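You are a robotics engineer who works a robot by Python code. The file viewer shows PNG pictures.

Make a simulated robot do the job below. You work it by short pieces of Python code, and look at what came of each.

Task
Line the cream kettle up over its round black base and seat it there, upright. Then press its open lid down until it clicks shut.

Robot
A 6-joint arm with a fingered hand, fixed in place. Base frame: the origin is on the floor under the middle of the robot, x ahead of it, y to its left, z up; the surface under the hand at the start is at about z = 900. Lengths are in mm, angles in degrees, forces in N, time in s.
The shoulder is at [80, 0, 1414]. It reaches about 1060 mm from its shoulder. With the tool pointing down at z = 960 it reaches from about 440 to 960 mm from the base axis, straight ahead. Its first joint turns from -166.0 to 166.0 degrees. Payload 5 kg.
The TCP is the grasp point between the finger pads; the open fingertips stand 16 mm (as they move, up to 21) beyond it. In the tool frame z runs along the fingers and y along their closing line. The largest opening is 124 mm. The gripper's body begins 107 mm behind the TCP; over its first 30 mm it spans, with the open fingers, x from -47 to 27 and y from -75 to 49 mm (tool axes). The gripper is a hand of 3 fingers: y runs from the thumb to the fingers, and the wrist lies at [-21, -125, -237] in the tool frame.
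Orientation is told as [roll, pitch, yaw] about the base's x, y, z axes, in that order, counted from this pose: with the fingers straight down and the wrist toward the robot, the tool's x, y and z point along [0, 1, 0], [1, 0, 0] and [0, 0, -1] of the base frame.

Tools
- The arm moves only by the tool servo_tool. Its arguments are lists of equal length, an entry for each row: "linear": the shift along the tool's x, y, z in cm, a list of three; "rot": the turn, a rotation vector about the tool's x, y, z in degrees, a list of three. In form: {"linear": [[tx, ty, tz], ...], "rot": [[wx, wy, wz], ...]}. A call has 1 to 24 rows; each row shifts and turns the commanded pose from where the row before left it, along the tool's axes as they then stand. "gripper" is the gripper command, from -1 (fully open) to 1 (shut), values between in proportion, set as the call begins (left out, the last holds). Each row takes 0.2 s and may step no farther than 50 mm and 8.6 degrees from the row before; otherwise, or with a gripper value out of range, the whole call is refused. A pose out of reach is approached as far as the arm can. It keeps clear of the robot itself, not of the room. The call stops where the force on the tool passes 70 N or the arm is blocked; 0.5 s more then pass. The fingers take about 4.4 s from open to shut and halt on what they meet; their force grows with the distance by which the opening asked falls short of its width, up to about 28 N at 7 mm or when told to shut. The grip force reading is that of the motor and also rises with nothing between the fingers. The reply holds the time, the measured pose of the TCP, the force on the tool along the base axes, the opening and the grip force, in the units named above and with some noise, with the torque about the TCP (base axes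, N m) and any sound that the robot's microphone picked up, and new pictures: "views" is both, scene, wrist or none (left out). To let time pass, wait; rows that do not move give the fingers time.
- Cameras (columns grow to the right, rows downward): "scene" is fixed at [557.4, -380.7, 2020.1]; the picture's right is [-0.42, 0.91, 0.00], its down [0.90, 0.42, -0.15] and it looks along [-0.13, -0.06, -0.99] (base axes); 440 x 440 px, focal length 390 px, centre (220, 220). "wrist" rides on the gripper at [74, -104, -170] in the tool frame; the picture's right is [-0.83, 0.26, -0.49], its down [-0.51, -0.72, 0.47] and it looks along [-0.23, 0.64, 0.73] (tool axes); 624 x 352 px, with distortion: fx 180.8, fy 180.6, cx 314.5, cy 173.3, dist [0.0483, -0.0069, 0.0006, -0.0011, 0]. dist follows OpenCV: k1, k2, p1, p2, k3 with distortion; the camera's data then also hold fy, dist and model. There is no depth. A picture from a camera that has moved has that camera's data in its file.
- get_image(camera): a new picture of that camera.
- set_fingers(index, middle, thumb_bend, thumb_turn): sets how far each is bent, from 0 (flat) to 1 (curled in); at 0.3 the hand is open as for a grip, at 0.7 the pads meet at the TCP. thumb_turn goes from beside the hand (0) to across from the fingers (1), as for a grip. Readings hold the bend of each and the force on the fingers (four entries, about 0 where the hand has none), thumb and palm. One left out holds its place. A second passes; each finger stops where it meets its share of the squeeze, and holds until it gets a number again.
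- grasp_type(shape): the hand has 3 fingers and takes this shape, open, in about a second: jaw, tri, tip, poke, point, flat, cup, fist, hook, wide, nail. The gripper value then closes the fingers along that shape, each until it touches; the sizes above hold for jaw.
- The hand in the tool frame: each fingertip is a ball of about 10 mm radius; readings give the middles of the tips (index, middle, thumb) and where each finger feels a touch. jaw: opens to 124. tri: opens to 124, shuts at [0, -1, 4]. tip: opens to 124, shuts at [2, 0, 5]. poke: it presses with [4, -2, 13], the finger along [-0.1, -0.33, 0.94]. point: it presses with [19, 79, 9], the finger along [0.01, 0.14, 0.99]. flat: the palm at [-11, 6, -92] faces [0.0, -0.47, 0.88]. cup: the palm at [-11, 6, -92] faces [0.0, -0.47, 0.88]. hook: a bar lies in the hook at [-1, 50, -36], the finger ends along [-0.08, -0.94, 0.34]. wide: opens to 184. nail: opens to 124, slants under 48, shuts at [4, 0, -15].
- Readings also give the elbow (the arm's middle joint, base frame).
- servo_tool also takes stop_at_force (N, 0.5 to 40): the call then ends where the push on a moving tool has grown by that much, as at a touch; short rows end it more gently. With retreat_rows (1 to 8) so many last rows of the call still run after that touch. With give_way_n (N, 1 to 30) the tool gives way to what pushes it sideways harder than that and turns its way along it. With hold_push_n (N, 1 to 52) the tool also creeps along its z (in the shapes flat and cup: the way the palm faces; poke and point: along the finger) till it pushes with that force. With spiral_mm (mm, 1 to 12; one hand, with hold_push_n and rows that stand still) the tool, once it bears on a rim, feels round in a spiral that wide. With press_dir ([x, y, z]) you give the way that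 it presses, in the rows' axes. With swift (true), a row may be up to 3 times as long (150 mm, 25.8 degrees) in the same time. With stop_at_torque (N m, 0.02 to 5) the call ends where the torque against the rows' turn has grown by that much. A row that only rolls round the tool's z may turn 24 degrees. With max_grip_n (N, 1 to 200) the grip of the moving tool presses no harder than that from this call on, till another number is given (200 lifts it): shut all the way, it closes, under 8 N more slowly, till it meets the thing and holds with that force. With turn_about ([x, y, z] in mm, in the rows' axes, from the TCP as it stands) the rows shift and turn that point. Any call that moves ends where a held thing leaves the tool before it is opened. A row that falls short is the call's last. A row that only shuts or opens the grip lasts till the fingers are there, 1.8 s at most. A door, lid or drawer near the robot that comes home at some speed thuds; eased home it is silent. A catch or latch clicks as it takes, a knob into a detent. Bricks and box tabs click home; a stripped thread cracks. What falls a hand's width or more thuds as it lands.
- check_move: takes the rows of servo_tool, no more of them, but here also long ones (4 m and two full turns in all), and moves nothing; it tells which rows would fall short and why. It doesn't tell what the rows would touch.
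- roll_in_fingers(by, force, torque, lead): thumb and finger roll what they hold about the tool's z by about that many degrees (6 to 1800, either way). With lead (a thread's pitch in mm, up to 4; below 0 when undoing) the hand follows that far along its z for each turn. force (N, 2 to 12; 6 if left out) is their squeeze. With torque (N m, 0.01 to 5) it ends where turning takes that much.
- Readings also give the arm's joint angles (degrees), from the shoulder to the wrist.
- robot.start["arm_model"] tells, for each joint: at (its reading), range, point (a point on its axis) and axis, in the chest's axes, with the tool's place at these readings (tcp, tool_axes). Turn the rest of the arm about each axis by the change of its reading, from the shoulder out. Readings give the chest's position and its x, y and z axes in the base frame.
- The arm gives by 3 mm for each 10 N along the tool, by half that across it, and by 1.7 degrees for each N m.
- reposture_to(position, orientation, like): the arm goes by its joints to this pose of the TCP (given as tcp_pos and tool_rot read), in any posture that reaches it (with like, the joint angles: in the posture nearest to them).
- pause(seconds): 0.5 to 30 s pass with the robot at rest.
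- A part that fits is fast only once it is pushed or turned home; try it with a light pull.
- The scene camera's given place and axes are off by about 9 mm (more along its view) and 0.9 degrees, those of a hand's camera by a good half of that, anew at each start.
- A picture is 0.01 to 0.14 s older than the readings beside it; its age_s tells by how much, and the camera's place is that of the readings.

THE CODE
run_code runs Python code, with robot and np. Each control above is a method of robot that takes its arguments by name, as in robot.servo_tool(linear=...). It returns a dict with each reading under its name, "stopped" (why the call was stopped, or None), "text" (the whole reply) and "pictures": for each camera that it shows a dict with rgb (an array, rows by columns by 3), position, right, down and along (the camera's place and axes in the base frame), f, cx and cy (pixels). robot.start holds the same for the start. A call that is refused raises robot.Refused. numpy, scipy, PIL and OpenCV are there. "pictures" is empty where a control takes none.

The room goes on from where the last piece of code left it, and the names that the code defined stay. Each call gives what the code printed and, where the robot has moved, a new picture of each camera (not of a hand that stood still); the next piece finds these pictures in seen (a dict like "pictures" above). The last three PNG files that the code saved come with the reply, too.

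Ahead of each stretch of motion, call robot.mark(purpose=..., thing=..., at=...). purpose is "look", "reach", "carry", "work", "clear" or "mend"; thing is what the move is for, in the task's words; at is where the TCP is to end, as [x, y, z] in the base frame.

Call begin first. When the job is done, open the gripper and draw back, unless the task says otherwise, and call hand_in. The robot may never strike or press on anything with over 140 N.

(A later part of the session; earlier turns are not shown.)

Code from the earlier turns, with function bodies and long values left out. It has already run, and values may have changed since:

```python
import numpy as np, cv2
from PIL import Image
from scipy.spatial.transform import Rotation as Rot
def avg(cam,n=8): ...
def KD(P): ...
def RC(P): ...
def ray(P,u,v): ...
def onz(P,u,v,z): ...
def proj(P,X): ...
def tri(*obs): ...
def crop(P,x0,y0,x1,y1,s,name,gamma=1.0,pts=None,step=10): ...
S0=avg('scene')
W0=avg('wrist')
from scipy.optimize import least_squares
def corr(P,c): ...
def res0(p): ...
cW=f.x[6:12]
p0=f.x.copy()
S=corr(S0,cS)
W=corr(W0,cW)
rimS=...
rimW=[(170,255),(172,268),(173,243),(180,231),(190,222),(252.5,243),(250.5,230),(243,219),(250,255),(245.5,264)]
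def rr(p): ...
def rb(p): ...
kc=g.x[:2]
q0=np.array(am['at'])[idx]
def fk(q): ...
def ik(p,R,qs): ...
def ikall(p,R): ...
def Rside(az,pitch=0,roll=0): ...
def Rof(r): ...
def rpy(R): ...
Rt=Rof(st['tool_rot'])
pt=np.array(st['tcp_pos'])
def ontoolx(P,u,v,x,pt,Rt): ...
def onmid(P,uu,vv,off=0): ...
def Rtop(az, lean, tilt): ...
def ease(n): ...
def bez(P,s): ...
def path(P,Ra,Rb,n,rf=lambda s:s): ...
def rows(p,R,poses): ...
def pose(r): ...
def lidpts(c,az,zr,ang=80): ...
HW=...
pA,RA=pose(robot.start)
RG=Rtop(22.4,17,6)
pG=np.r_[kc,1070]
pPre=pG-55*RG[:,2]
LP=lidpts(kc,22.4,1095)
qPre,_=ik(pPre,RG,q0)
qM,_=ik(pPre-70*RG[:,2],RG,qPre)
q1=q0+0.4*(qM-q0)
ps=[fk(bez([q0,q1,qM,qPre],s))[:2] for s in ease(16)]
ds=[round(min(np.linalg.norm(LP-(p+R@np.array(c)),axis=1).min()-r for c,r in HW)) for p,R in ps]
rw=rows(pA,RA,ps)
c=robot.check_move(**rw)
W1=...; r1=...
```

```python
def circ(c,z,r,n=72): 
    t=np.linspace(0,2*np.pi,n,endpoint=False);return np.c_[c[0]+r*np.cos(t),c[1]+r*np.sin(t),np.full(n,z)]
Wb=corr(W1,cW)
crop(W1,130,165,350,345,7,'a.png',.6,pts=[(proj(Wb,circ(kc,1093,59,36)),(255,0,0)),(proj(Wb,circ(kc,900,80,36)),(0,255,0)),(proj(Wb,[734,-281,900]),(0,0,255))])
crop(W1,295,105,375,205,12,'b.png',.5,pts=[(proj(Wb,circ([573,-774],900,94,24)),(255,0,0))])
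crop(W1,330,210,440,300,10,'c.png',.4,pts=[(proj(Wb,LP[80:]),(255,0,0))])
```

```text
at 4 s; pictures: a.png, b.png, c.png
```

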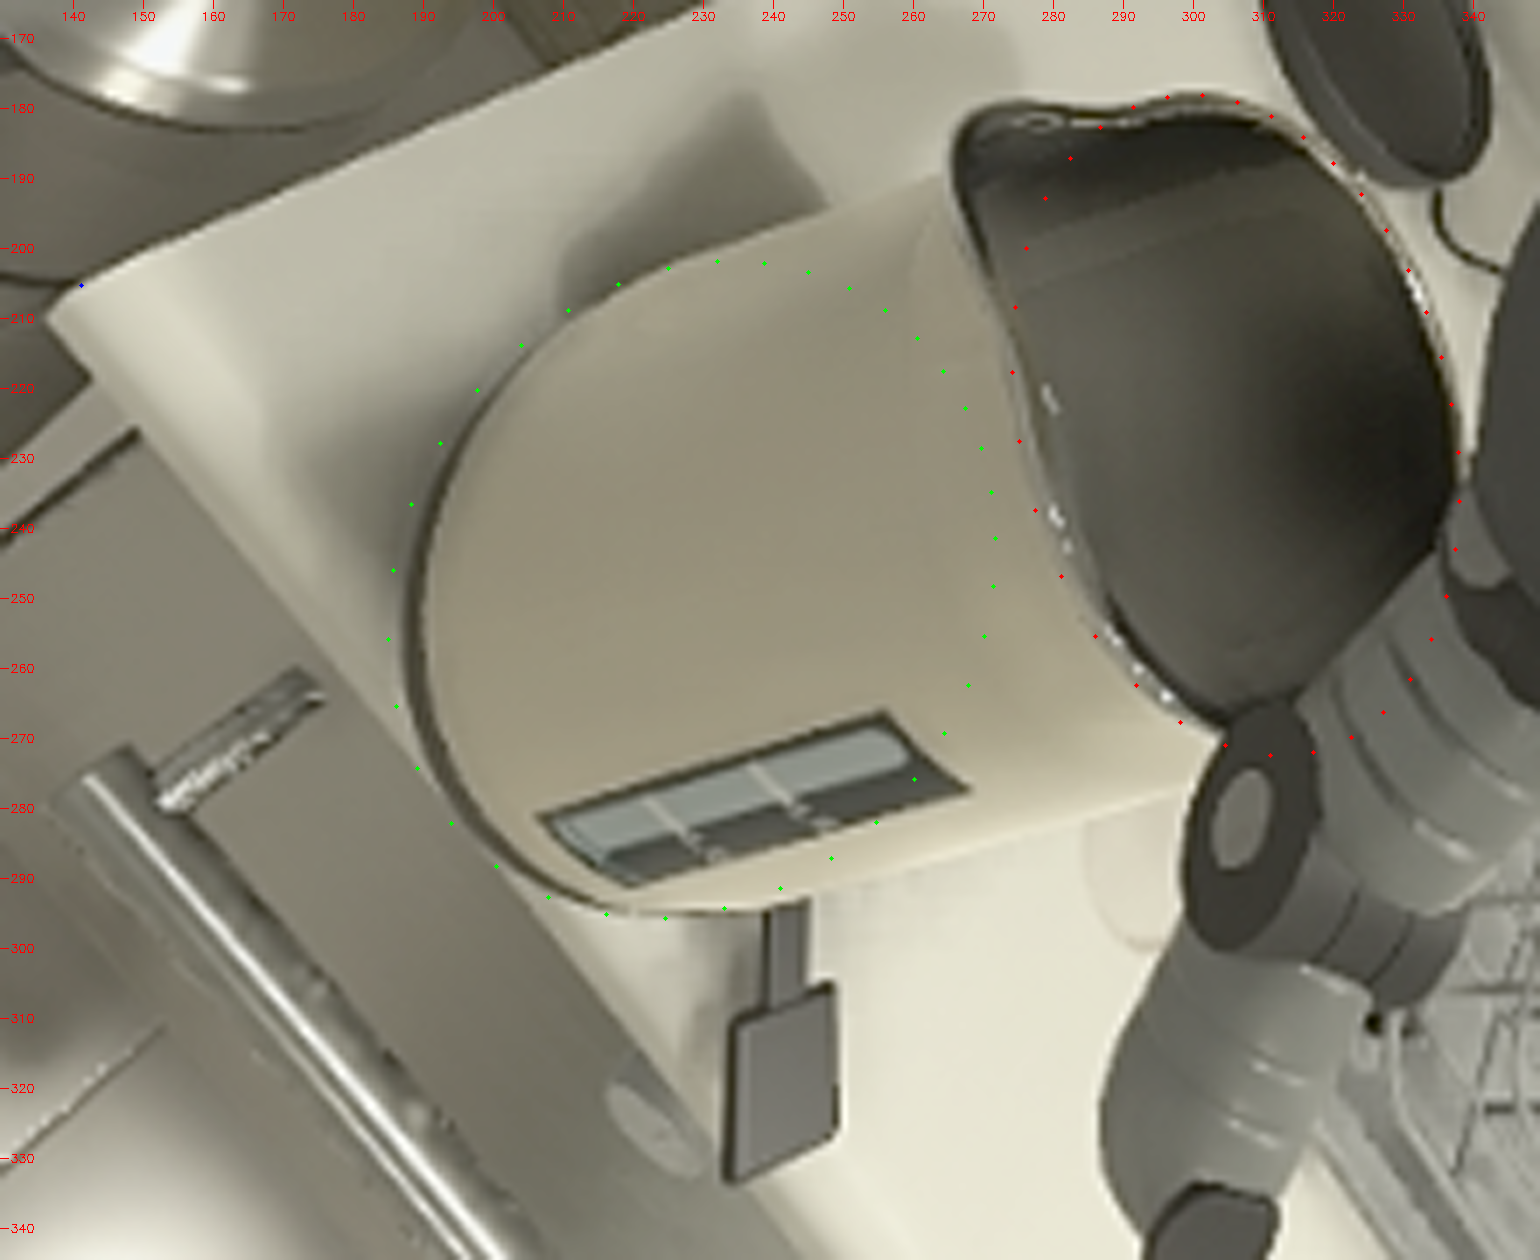

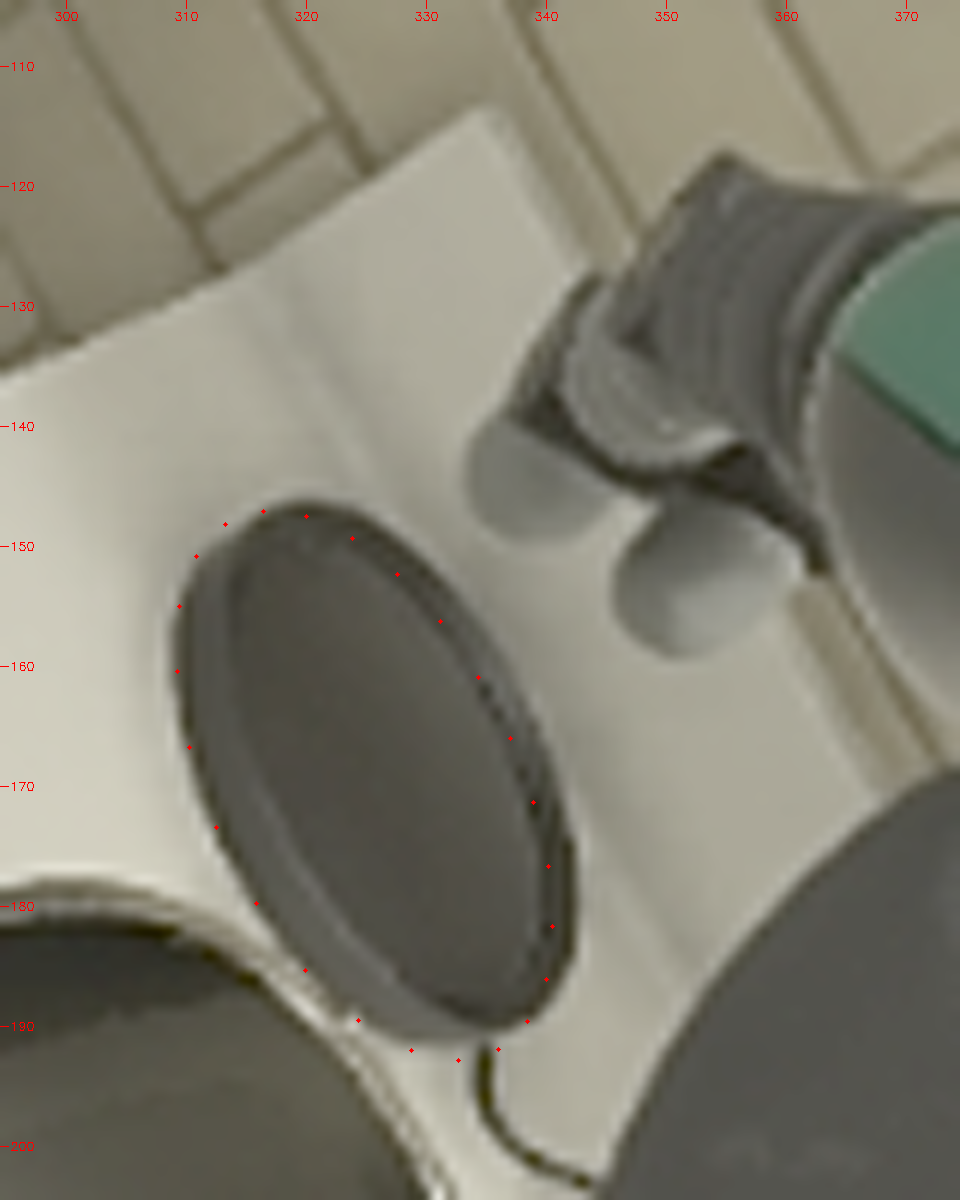

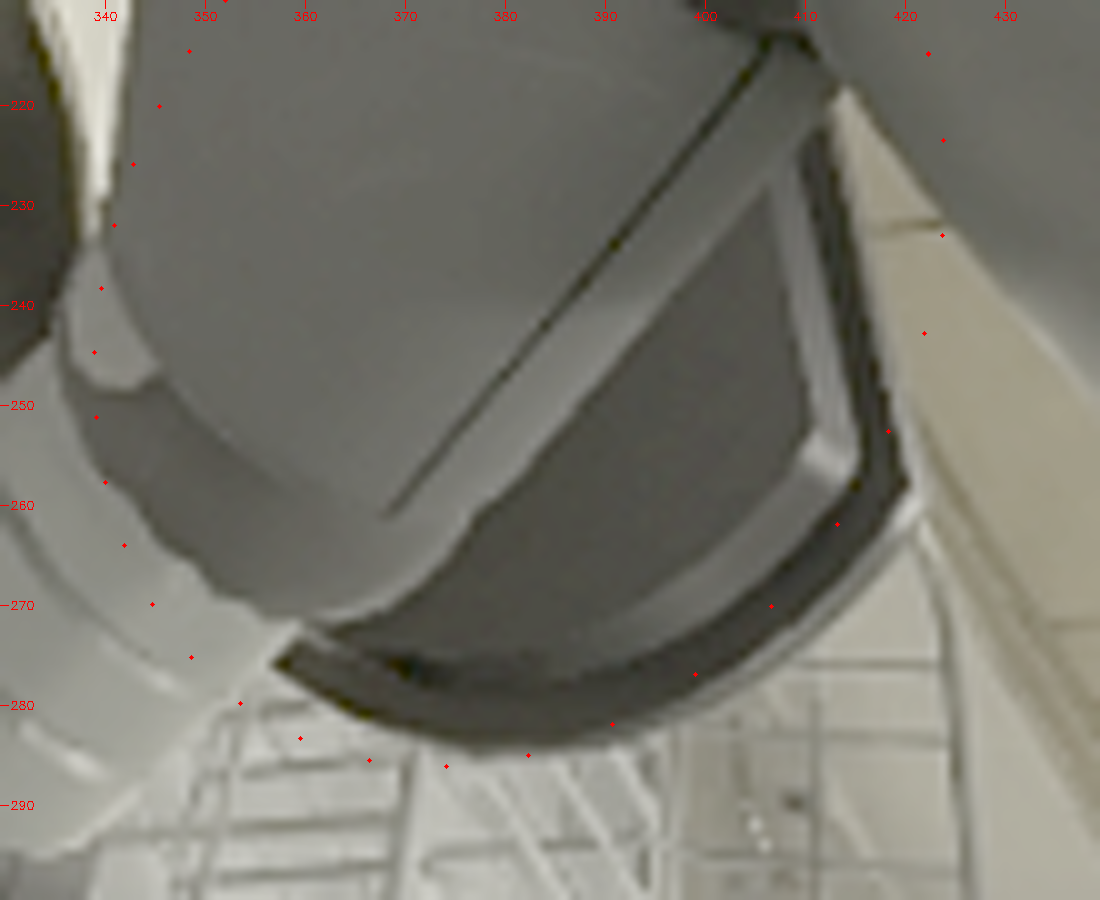

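```python
def dcurve(P,pts3,uvs):
    c=proj(P,pts3);a=c;b=np.roll(c,-1,0);out=[]
    cen=c.mean(0)
    for uv in uvs:
        uv=np.array(uv,float);t=np.clip(((uv-a)*(b-a)).sum(1)/((b-a)**2).sum(1),0,1);n=a+(b-a)*t[:,None];d=np.linalg.norm(n-uv,axis=1);i=d.argmin()
        out.append(d[i]*np.sign((uv-n[i])@(n[i]-cen)))
    return np.array(out)
from scipy.spatial import ConvexHull
def dhull(P,pts3,uvs):
    c=proj(P,pts3);E=ConvexHull(c).equations;return (np.array(uvs)@E[:,:2].T+E[:,2]).max(1)
from scipy.ndimage import map_coordinates
def edgepts(P,cen,guess,win=4):
    G=P['rgb'].astype(float).mean(2);out=[]
    for i,gp in enumerate(guess):
        t=guess[(i+1)%len(guess)]-guess[i-1];n=np.array([t[1],-t[0]]);n/=np.linalg.norm(n);n*=np.sign(n@(gp-cen))
        s=np.arange(-win,win+.01,.1);xy=gp+s[:,None]*n
        if xy[:,1].max()>G.shape[0]-2: continue
        v=map_coordinates(G,[xy[:,1],xy[:,0]],order=3);d=np.gradient(v);k=d.argmax()
        if d[k]>2.5 and 3<k<len(s)-4: out.append(xy[k])
    return np.array(out)
def baseedge(P,Pc):
    gs=proj(Pc,circ([573,-774],908,93,40));return edgepts(P,gs.mean(0),gs)
eS=baseedge(S0,S);eW0=baseedge(W0,W);eW1=baseedge(W1,Wb);eW1=eW1[~((eW1[:,1]>178)&(eW1[:,0]<326))]
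rimW1=[(296,178),(302,177.7),(311,180),(327,195),(334,209),(338,226),(279,240),(283,249),(289,258.5),(297,266.5)]
footW1=[(204,215),(198,221.5),(193,230),(189,241),(187.3,254),(188.5,266),(193,278),(201,287.5),(212,293.5),(225,295.5)]
def res1(p):
    r=list(res0(p[:20]))
    Sx=corr(S0,p[:6]);Wa=corr(W0,p[6:12]);Wc=corr(W1,p[6:12]+p[20:26]);r+=list(p[20:26]/[.7,.7,.7,.12,.12,.12])
    kx,ky,zr,rr_,rf,bx,by,br,bh,br2=p[26:36];zc=p[18]
    for C,L in((Sx,rimS),(Wa,rimW),(Wc,rimW1)): r+=list(dcurve(C,circ([kx,ky],zr,rr_),L)/.6)
    r+=list(dcurve(Wc,circ([kx,ky],zc+1,rf),footW1)/.6)
    B=np.r_[circ([bx,by],zc,br),circ([bx,by],zc+bh,br2)]
    for C,L in((Sx,eS),(Wa,eW0),(Wc,eW1)): r+=list(dhull(C,B,L)/.7)
    Rz=Rot.from_euler('z',p[19],degrees=True).as_matrix()
    for uv in[(160,196.3),(200,178.3),(230,165),(295,135.5)]: r.append(((Rz.T@onz(Wc,*uv,zc))[0]-p[16])/2)
    T=p[36:39]
    for C,uv in((Sx,(260.3,273.5)),(Wa,(141,294.5)),(Wc,(241.7,319))): r+=list((proj(C,T)[0]-uv)/.6)
    r+=list((proj(Wc,(pose(r1)[1]@np.array(r1['fingertips'])[:2].T).T+pose(r1)[0])-[(339.5,143.5),(352,153)]).ravel()/1.5)
    return np.array(r)
f1=least_squares(res1,np.r_[p0,np.zeros(6),598,-352,1093,59,78,573,-774,93,18,92,508,-284,920],loss='soft_l1')
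p1=f1.x;print(p1.round(2),f1.cost,len(f1.fun),np.abs(f1.fun).max())
sd=np.sqrt(np.diag(np.linalg.inv(f1.jac.T@f1.jac)));print(sd.round(2))
cS=p1[:6];cW=p1[6:12];S=corr(S0,cS);W=corr(W0,cW);Wb=corr(W1,cW+p1[20:26]);kc=p1[26:28];zr=p1[28];bc=p1[31:33]
# side profile: distance of silhouette rays from the axis
for uv in [(230,200.5),(248,194),(264,189),(246,292.7),(260,288),(275,283.5),(287,280),(299,277)]:
    o,d=ray(Wb,*uv);t=-((o[:2]-kc)@d[:2])/(d[:2]@d[:2]);X=o+d*t;print(uv,round(np.linalg.norm(X[:2]-kc),1),round(X[2]))
print('spout',tri((S,225,333),(W,225,200.5),(Wb,266.5,182)))
print('lid corner',tri((W,170,271),(Wb,421,259)))
print('base inner',[round(np.linalg.norm(onz(S,*uv,p1[18]+p1[34])[:2]-bc),1) for uv in[(65.5,224),(94,197),(93,252),(122,224),(120,224)]])
```

```text
[  -4.88   -0.71   16.68   -0.73    0.26    1.08   -1.64   -0.33   -2.94   -0.08    0.1    -0.36  412.13 -125.12  451.78 1177.04  735.46 -280.89  900.8
    0.01   -0.03    0.12    0.19   -0.04    0.02    0.06  598.42 -351.74 1093.63   58.86   77.93  575.57 -766.92   89.1    18.18   89.28  509.79 -283.5
  923.02] 37.584111586167154 217 5.9899681467976915
[3.08 2.88 5.62 0.18 0.18 0.23 1.56 1.37 2.21 0.18 0.19 0.19 4.46 4.5  1.61 5.01 2.04 3.01 3.1  0.23 0.67 0.69 0.71 0.11 0.11 0.12 1.27 1.15 1.69 0.46 1.04
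 2.16 3.27 1.07 1.69 0.85 2.1  1.58 3.6 ]
(230, 200.5) 75.4 962
(248, 194) 70.1 1008
(264, 189) 65.1 1043
(246, 292.7) 76.0 964
(260, 288) 71.2 995
(275, 283.5) 67.2 1025
(287, 280) 64.3 1047
(299, 277) 62.2 1068
spout (array([ 672.2, -320.9, 1097.2]), [0.9, 1.0, 0.4])
lid corner (array([ 543.6, -328.1, 1201.2]), [0.7, 0.7])
base inner [np.float64(75.1), np.float64(77.5), np.float64(77.9), np.float64(83.1), np.float64(77.5)]
at 4 s; pictures: none, as the robot has not moved
```

```python
p1_,R1_=pose(r1)
for x in (10,12,14):
    print(x,'bend0: ip',ontoolx(Wb,307,281.5,x,p1_,R1_),'mcp',ontoolx(Wb,341,242,x+1,p1_,R1_),' bend.3: ip',ontoolx(W,303.3,260,x,pt,Rt),'mcp',ontoolx(W,327,233,x+1,pt,Rt))
print(proj(Wb,p1_+R1_@np.array(r1['fingertips'][2])))
for lean,tilt in[(17,2),(20,2),(22,0),(22,2),(25,0)]:
    R=Rtop(22.4,lean,tilt);p=np.r_[kc,1069]-R@[-2,17,0];q,e=ik(p,R,qPre)
    R2=Rtop(55,lean,tilt);q2,e2=ik(np.r_[bc,1069+8]-R2@[-2,17,0],R2,q)
    print(lean,tilt,p.round(),q.round(),round(e,1),q2.round(),round(e2,1))
```

```text
10 bend0: ip [ 10. -78. -32.] mcp [ 11. -56. -69.]  bend.3: ip [ 10. -63. -20.] mcp [ 11. -47. -52.]
12 bend0: ip [ 12. -79. -36.] mcp [ 13. -57. -72.]  bend.3: ip [ 12. -64. -25.] mcp [ 13. -49. -55.]
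14 bend0: ip [ 14. -80. -40.] mcp [ 15. -59. -75.]  bend.3: ip [ 14. -65. -29.] mcp [ 15. -51. -59.]
[[300.61078063 328.16402569]]
17 2 [ 594. -335. 1068.] [  21.   31.  102.  -40. -108.   20.] 0.0 [ 58.  63.  40.   2. -61. -29.] 0.0
20 2 [ 594. -335. 1068.] [  20.   31.  100.  -43. -108.   18.] 0.0 [ 57.  62.  42.  -1. -61. -28.] 0.0
22 0 [ 594. -335. 1068.] [  20.   33.   98.  -43. -110.   17.] 0.0 [ 56.  63.  40.  -4. -61. -28.] 0.0
22 2 [ 594. -335. 1068.] [  20.   32.   99.  -45. -109.   18.] 0.0 [ 56.  61.  43.  -3. -60. -28.] 0.0
25 0 [ 594. -335. 1068.] [  19.   34.   96.  -46. -110.   16.] 0.0 [ 55.  62.  42.  -7. -61. -28.] 0.0
at 4 s; pictures: none, as the robot has not moved
```

```python
RG=Rtop(22.4,15,0); pG=np.r_[kc,1066]-RG@[0,17,0]
R2=Rtop(55,15,0);print(ik(np.r_[bc,1075]-R2@[0,17,0],R2,qPre))
pa,Ra=pose(r1)
ps=path([pa,pG-30*RG[:,2],pG],Ra,RG,7)
robot.mark(purpose='reach',thing='cream kettle',at=pG.round().tolist())
r=robot.servo_tool(**rows(pa,Ra,ps),stop_at_force=6);print(pG,r['text'])
Z=lambda n:dict(linear=[[0,0,0]]*n,rot=[[0,0,0]]*n)
if r['stopped'] is None and np.linalg.norm(np.array(r['tcp_pos'])-pG)<4:
    r=robot.servo_tool(**Z(1),gripper=1,max_grip_n=3);print(r['text'])
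    S2=avg('scene',4);W2=avg('wrist',4);r2=r
    crop(W2,130,110,450,352,5,'w.png',.6,step=20)
    crop(S2,160,220,330,390,7,'a.png',.7)
```

```text
(array([ 58.34396282,  67.01453358,  32.53968926,   3.21278188, -60.14367671, -28.99590065]), np.float64(8.908367270646787e-13))
[ 591.94054294 -336.02148141 1066.        ] t: 7.3
tcp_pos: [591.9, -334.5, 1065.9]
tool_rot: [-15.1, -0.3, -67.6]
contact_force: [0.0, -0.1, 0.7]
ft_torque: [0.0, -0.02, 0.02]
opening: 183.6
finger_force: 0.0
shape: wide
bend: [0.15, 0.16, 0.0, 1.0]
finger forces: [0.0, 0.0, 0.0, 0.0, 0.1, 0.0]
fingertips: [[8.6, 101.0, -19.5], [-15.5, 101.2, -17.3], [-0.2, -103.0, -19.9]]
joint angles: [22.0, 30.7, 0.0, 102.5, -37.8, -108.9, 20.2]
elbow: [307.2, -90.6, 1079.2]
joints allow a turn about the tool's z of: [20.0, -80.0]
chest position: [0.4, 0.8, 1413.3]
chest axes: [[1.0, 0.0, 0.0], [0.0, 1.0, 0.0], [0.0, 0.0, 1.0]]
t: 12.8
tcp_pos: [592.1, -334.6, 1066.1]
tool_rot: [-15.1, -0.3, -67.6]
contact_force: [0.0, -1.4, 1.0]
mean force: [0.5, -0.78, 0.3]
ft_torque: [-0.02, -0.02, 0.0]
opening: 138.6
finger_force: 0.0
shape: wide
bend: [0.23, 0.25, 0.33, 0.98]
finger forces: [0.2, 1.1, 0.0, 0.0, 0.0, 0.0]
fingertips: [[8.5, 86.7, -5.4], [-16.7, 83.2, -1.4], [0.1, -69.1, 3.0]]
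touch: [-, [-16.1, 74.2, -1.0], -]
joint angles: [22.0, 30.7, 0.0, 102.5, -37.8, -108.9, 20.2]
elbow: [307.2, -90.6, 1079.2]
joints allow a turn about the tool's z of: [20.0, -80.0]
chest position: [0.4, 0.7, 1413.3]
chest axes: [[1.0, 0.0, 0.0], [0.0, 1.0, 0.0001], [0.0, -0.0001, 1.0]]
at 14 s; pictures: scene, wrist, w.png, a.png
```

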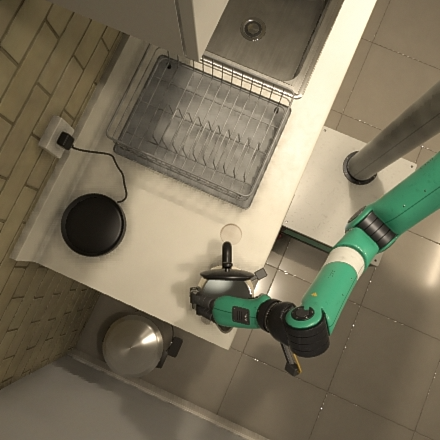

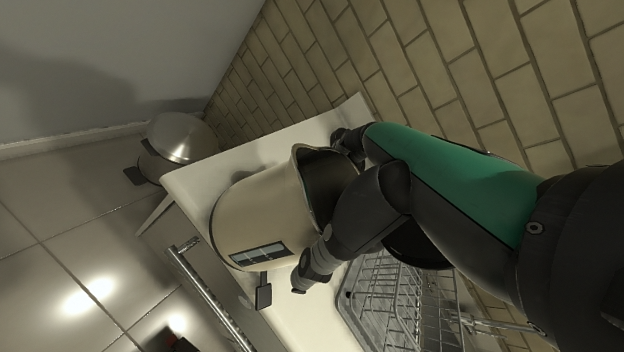

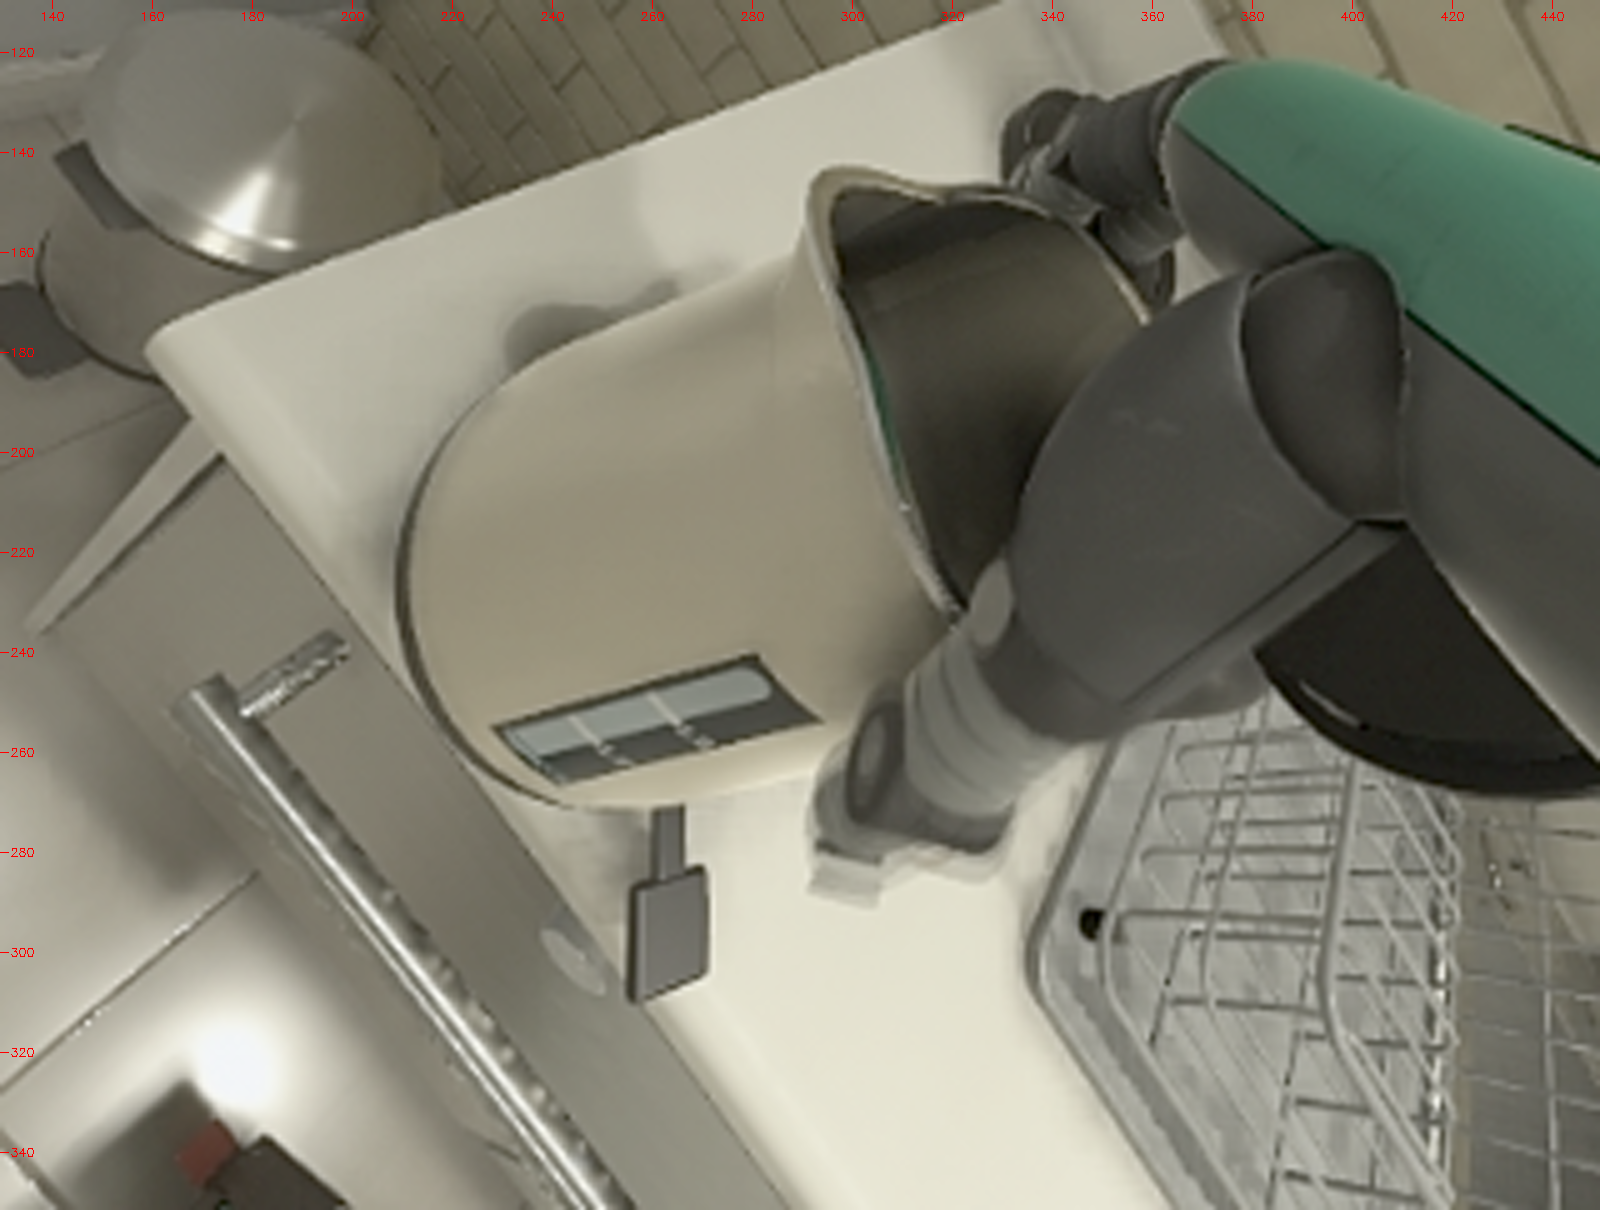

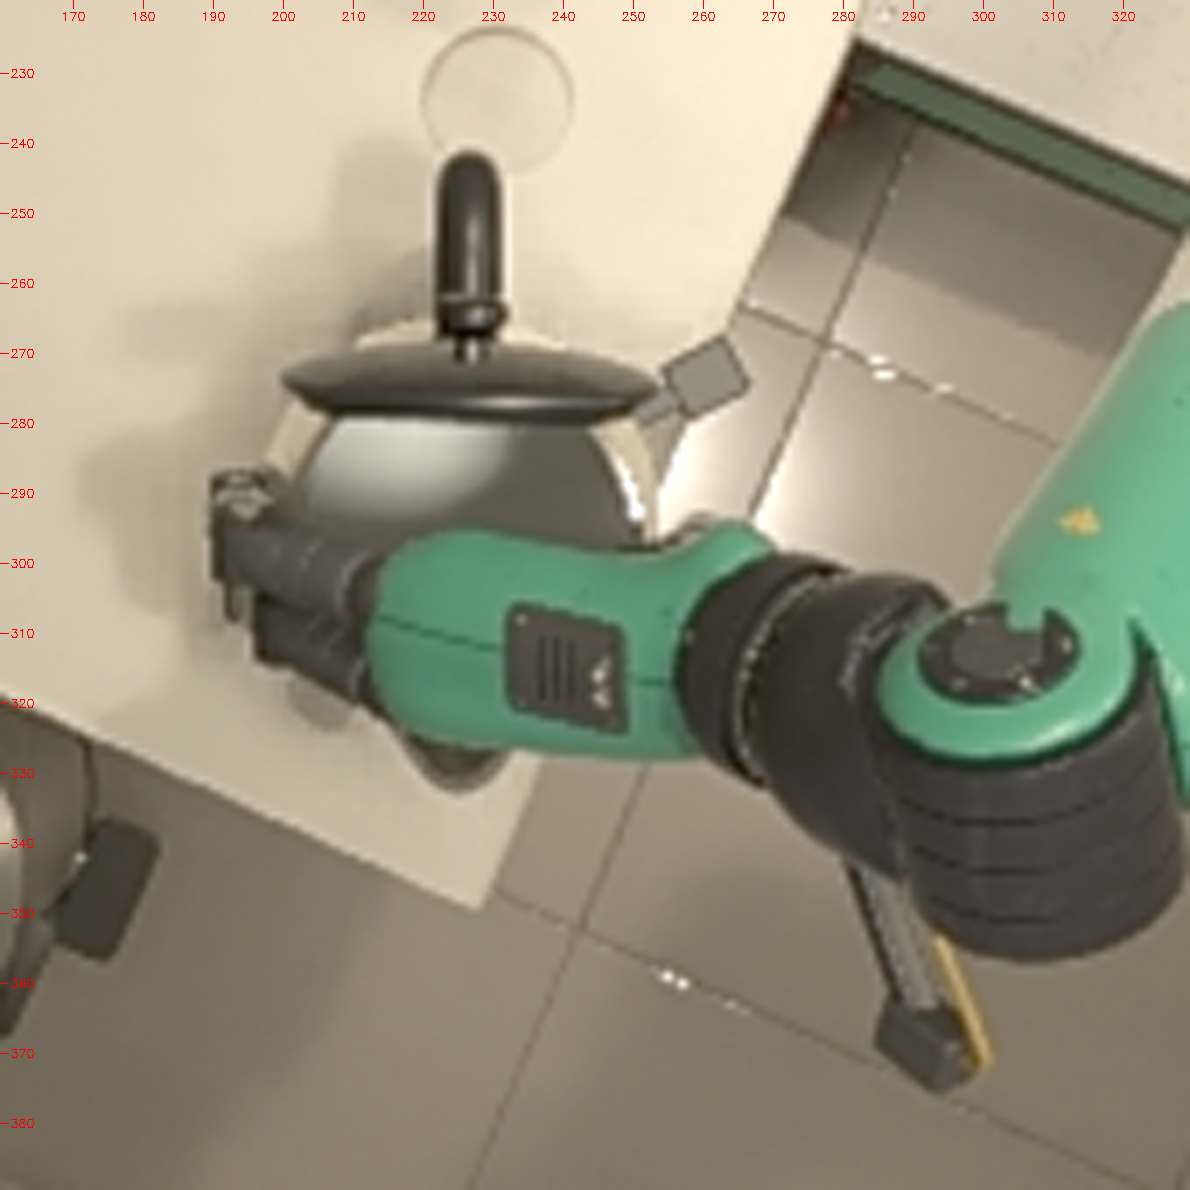

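```python
r=robot.get_image(camera='wrist');print(r['text'])
r=robot.servo_tool(**Z(5),gripper=1,max_grip_n=200);print(r['text'])
S2=avg('scene',4);W2=avg('wrist',6);r2=robot.get_image(camera='wrist');print(r2['text'])
Wc=corr(W2,cW)
crop(W2,130,110,450,352,5,'w.png',.6,step=20,pts=[(proj(Wc,circ(kc,zr,58.9,36)),(255,0,0)),(proj(Wc,circ(kc,901.8,78,36)),(0,255,0))])
```

```text
taken
t: 18.1
tcp_pos: [592.1, -334.6, 1066.1]
tool_rot: [-15.1, -0.3, -67.6]
contact_force: [0.7, -0.7, 1.1]
mean force: [0.48, -1.23, 0.34]
ft_torque: [-0.03, -0.02, 0.0]
opening: 136.9
finger_force: 0.0
shape: wide
bend: [0.23, 0.25, 0.33, 0.97]
finger forces: [0.2, 1.1, 0.0, 0.0, 0.0, 0.0]
fingertips: [[8.5, 86.7, -5.4], [-16.7, 83.2, -1.4], [0.1, -70.7, 3.5]]
touch: [-, [-14.9, 74.4, -0.7], -]
joint angles: [22.0, 30.7, 0.0, 102.5, -37.8, -108.9, 20.2]
elbow: [307.2, -90.6, 1079.2]
joints allow a turn about the tool's z of: [20.0, -80.0]
chest position: [0.4, 0.7, 1413.3]
chest axes: [[1.0, 0.0, 0.0], [0.0, 1.0, 0.0001], [0.0, -0.0001, 1.0]]
taken
at 20 s; pictures: scene, wrist, w.png
```

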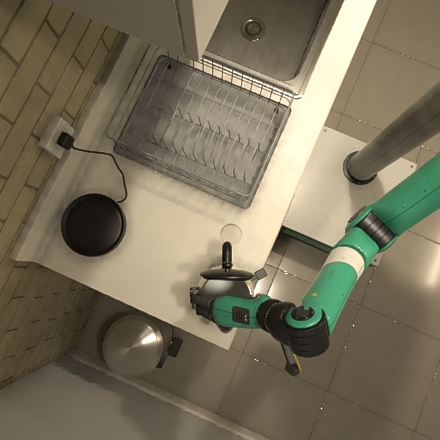

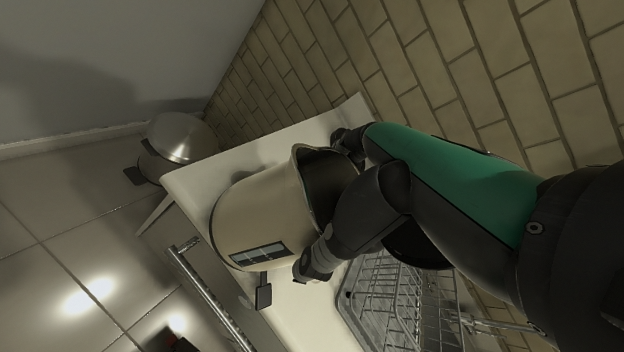

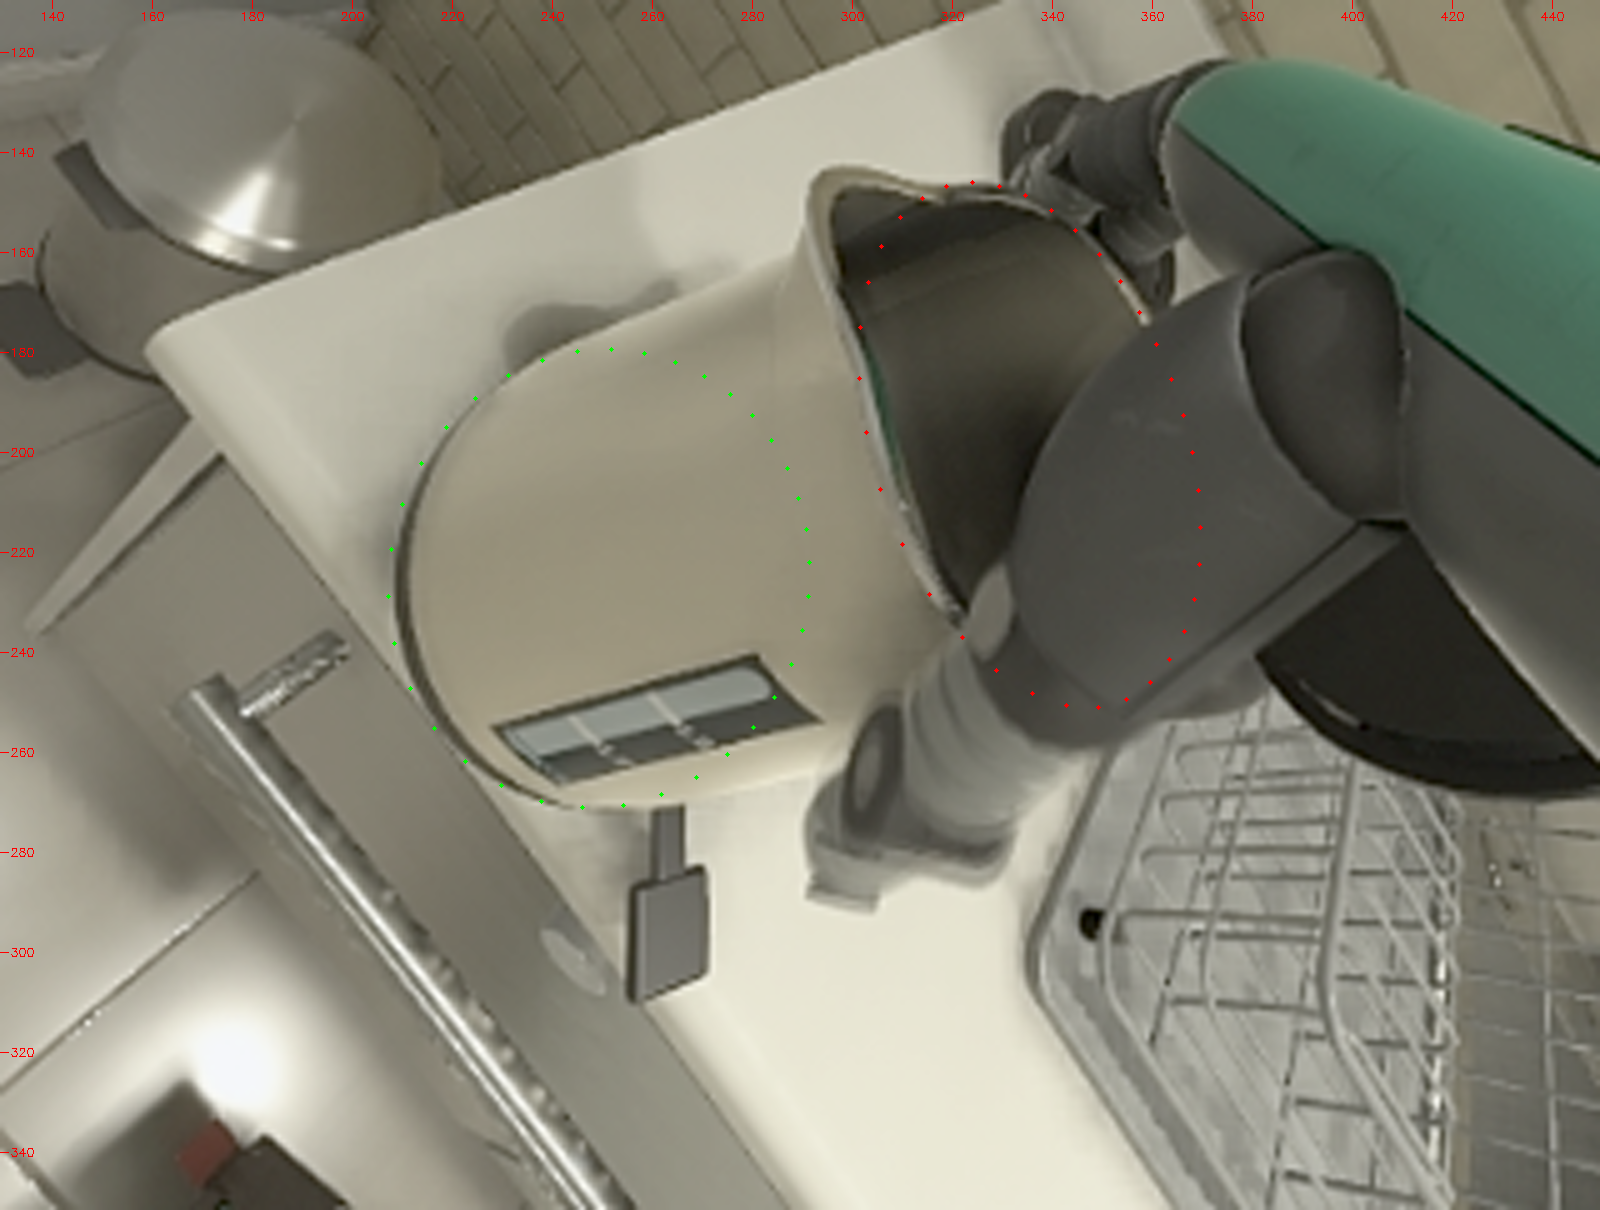

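```python
def brief(r): print({k:r.get(k) for k in ('t','stopped','tcp_pos','tool_rot','contact_force','mean force','ft_torque','opening','finger_force','bend','finger forces','fingertips','touch') if r.get(k) is not None},[l for l in r['text'].split('\n') if 'sound' in l or 'heard' in l or 'click' in l])
r=robot.pause(seconds=0.5);brief(r)
if r['finger forces'][4]<5:
    r=robot.set_fingers(index=0.6,middle=0.6,thumb_bend=0.7);brief(r)
    r=robot.pause(seconds=0.5);brief(r)
```

```text
{'t': 22.9, 'tcp_pos': [592.1, -334.6, 1066.1], 'tool_rot': [-15.1, -0.3, -67.6], 'contact_force': [1.4, -1.4, 0.1], 'mean force': [0.36, -0.96, 0.88], 'ft_torque': [-0.07, 0.0, -0.01], 'opening': 137.5, 'finger_force': 0.0, 'bend': [0.23, 0.25, 0.33, 0.98], 'finger forces': [0.3, 0.9, 0.1, 0.1, 0.0, 0.0], 'fingertips': [[8.5, 86.7, -5.4], [-16.7, 83.2, -1.4], [-0.6, -69.5, 2.4]], 'touch': [None, [-15.6, 73.7, -0.4], None]} []
{'t': 24.3, 'tcp_pos': [592.2, -334.8, 1068.9], 'tool_rot': [-15.0, -0.6, -67.4], 'contact_force': [0.5, 4.0, 4.7], 'mean force': [0.18, 1.67, 3.41], 'ft_torque': [-0.23, -0.06, 0.08], 'opening': 127.7, 'finger_force': 31.3, 'bend': [0.25, 0.26, 0.32, 0.97], 'finger forces': [15.5, 12.1, 0.0, 0.0, 34.5, 0.0], 'fingertips': [[10.1, 84.1, -3.4], [-16.9, 78.7, 3.1], [1.1, -58.2, 5.6]], 'touch': [[8.7, 69.6, -30.6], [-14.0, 73.1, 2.6], [4.1, -43.7, -28.7]]} []
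{'t': 24.8, 'tcp_pos': [592.5, -334.6, 1068.9], 'tool_rot': [-14.9, -0.7, -67.6], 'contact_force': [0.6, 3.3, 4.4], 'mean force': [1.06, 4.42, 4.4], 'ft_torque': [-0.28, -0.09, -0.01], 'opening': 128.6, 'finger_force': 31.0, 'bend': [0.25, 0.26, 0.32, 0.98], 'finger forces': [15.5, 12.3, 0.0, 0.0, 34.5, 0.0], 'fingertips': [[8.7, 84.9, -2.9], [-16.8, 79.6, 2.2], [0.6, -59.1, 5.8]], 'touch': [[8.2, 69.3, -29.7], [-15.0, 73.3, 2.6], [2.5, -43.6, -29.0]]} []
at 25 s; pictures: scene, wrist
```

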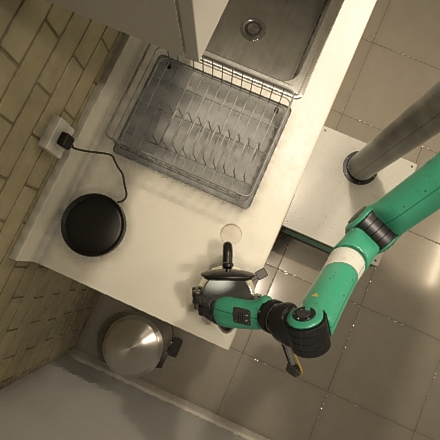

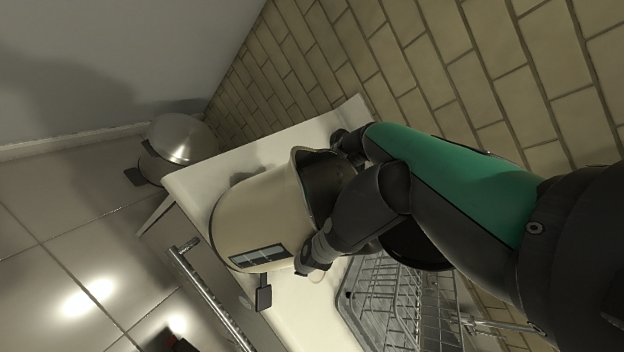

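```python
W2=avg('wrist',4);S2=avg('scene',3);r2=r
pB=np.r_[bc,1075]-Rtop(55,15,0)@[0,15,0]
robot.mark(purpose='carry',thing='cream kettle',at=pB.round().tolist())
pa,Ra=pose(r)
ps=path([pa,pa+[0,-4,16]],Ra,Ra,6)
r=robot.servo_tool(**rows(pa,Ra,ps+[ps[-1]]*2));brief(r)
W3=avg('wrist',4);S3=avg('scene',3);r3=r
for P,n in((W2,'a.png'),(W3,'b.png')):
    Wc=corr(P,cW)
    crop(P,180,120,450,330,5,n,.6,step=20,pts=[(proj(Wc,circ(kc,zr,58.9,36)),(255,0,0)),(proj(Wc,circ(kc,901.8,78,36)),(0,255,0))])
```

```text
{'t': 26.8, 'tcp_pos': [592.4, -339.2, 1082.5], 'tool_rot': [-15.0, 0.0, -67.7], 'contact_force': [0.6, -0.5, -15.5], 'mean force': [-0.52, 0.28, -14.01], 'ft_torque': [0.13, 0.02, 0.01], 'opening': 126.0, 'finger_force': 28.1, 'bend': [0.25, 0.27, 0.32, 0.98], 'finger forces': [15.1, 12.6, 0.1, 0.1, 28.4, 0.0], 'fingertips': [[10.2, 82.6, -3.9], [-17.1, 79.3, 4.0], [1.0, -56.3, 6.3]], 'touch': [[9.2, 69.1, -26.1], [-14.2, 73.2, 4.4], [4.0, -41.6, -28.0]]} []
at 27 s; pictures: scene, wrist, a.png, b.png
```

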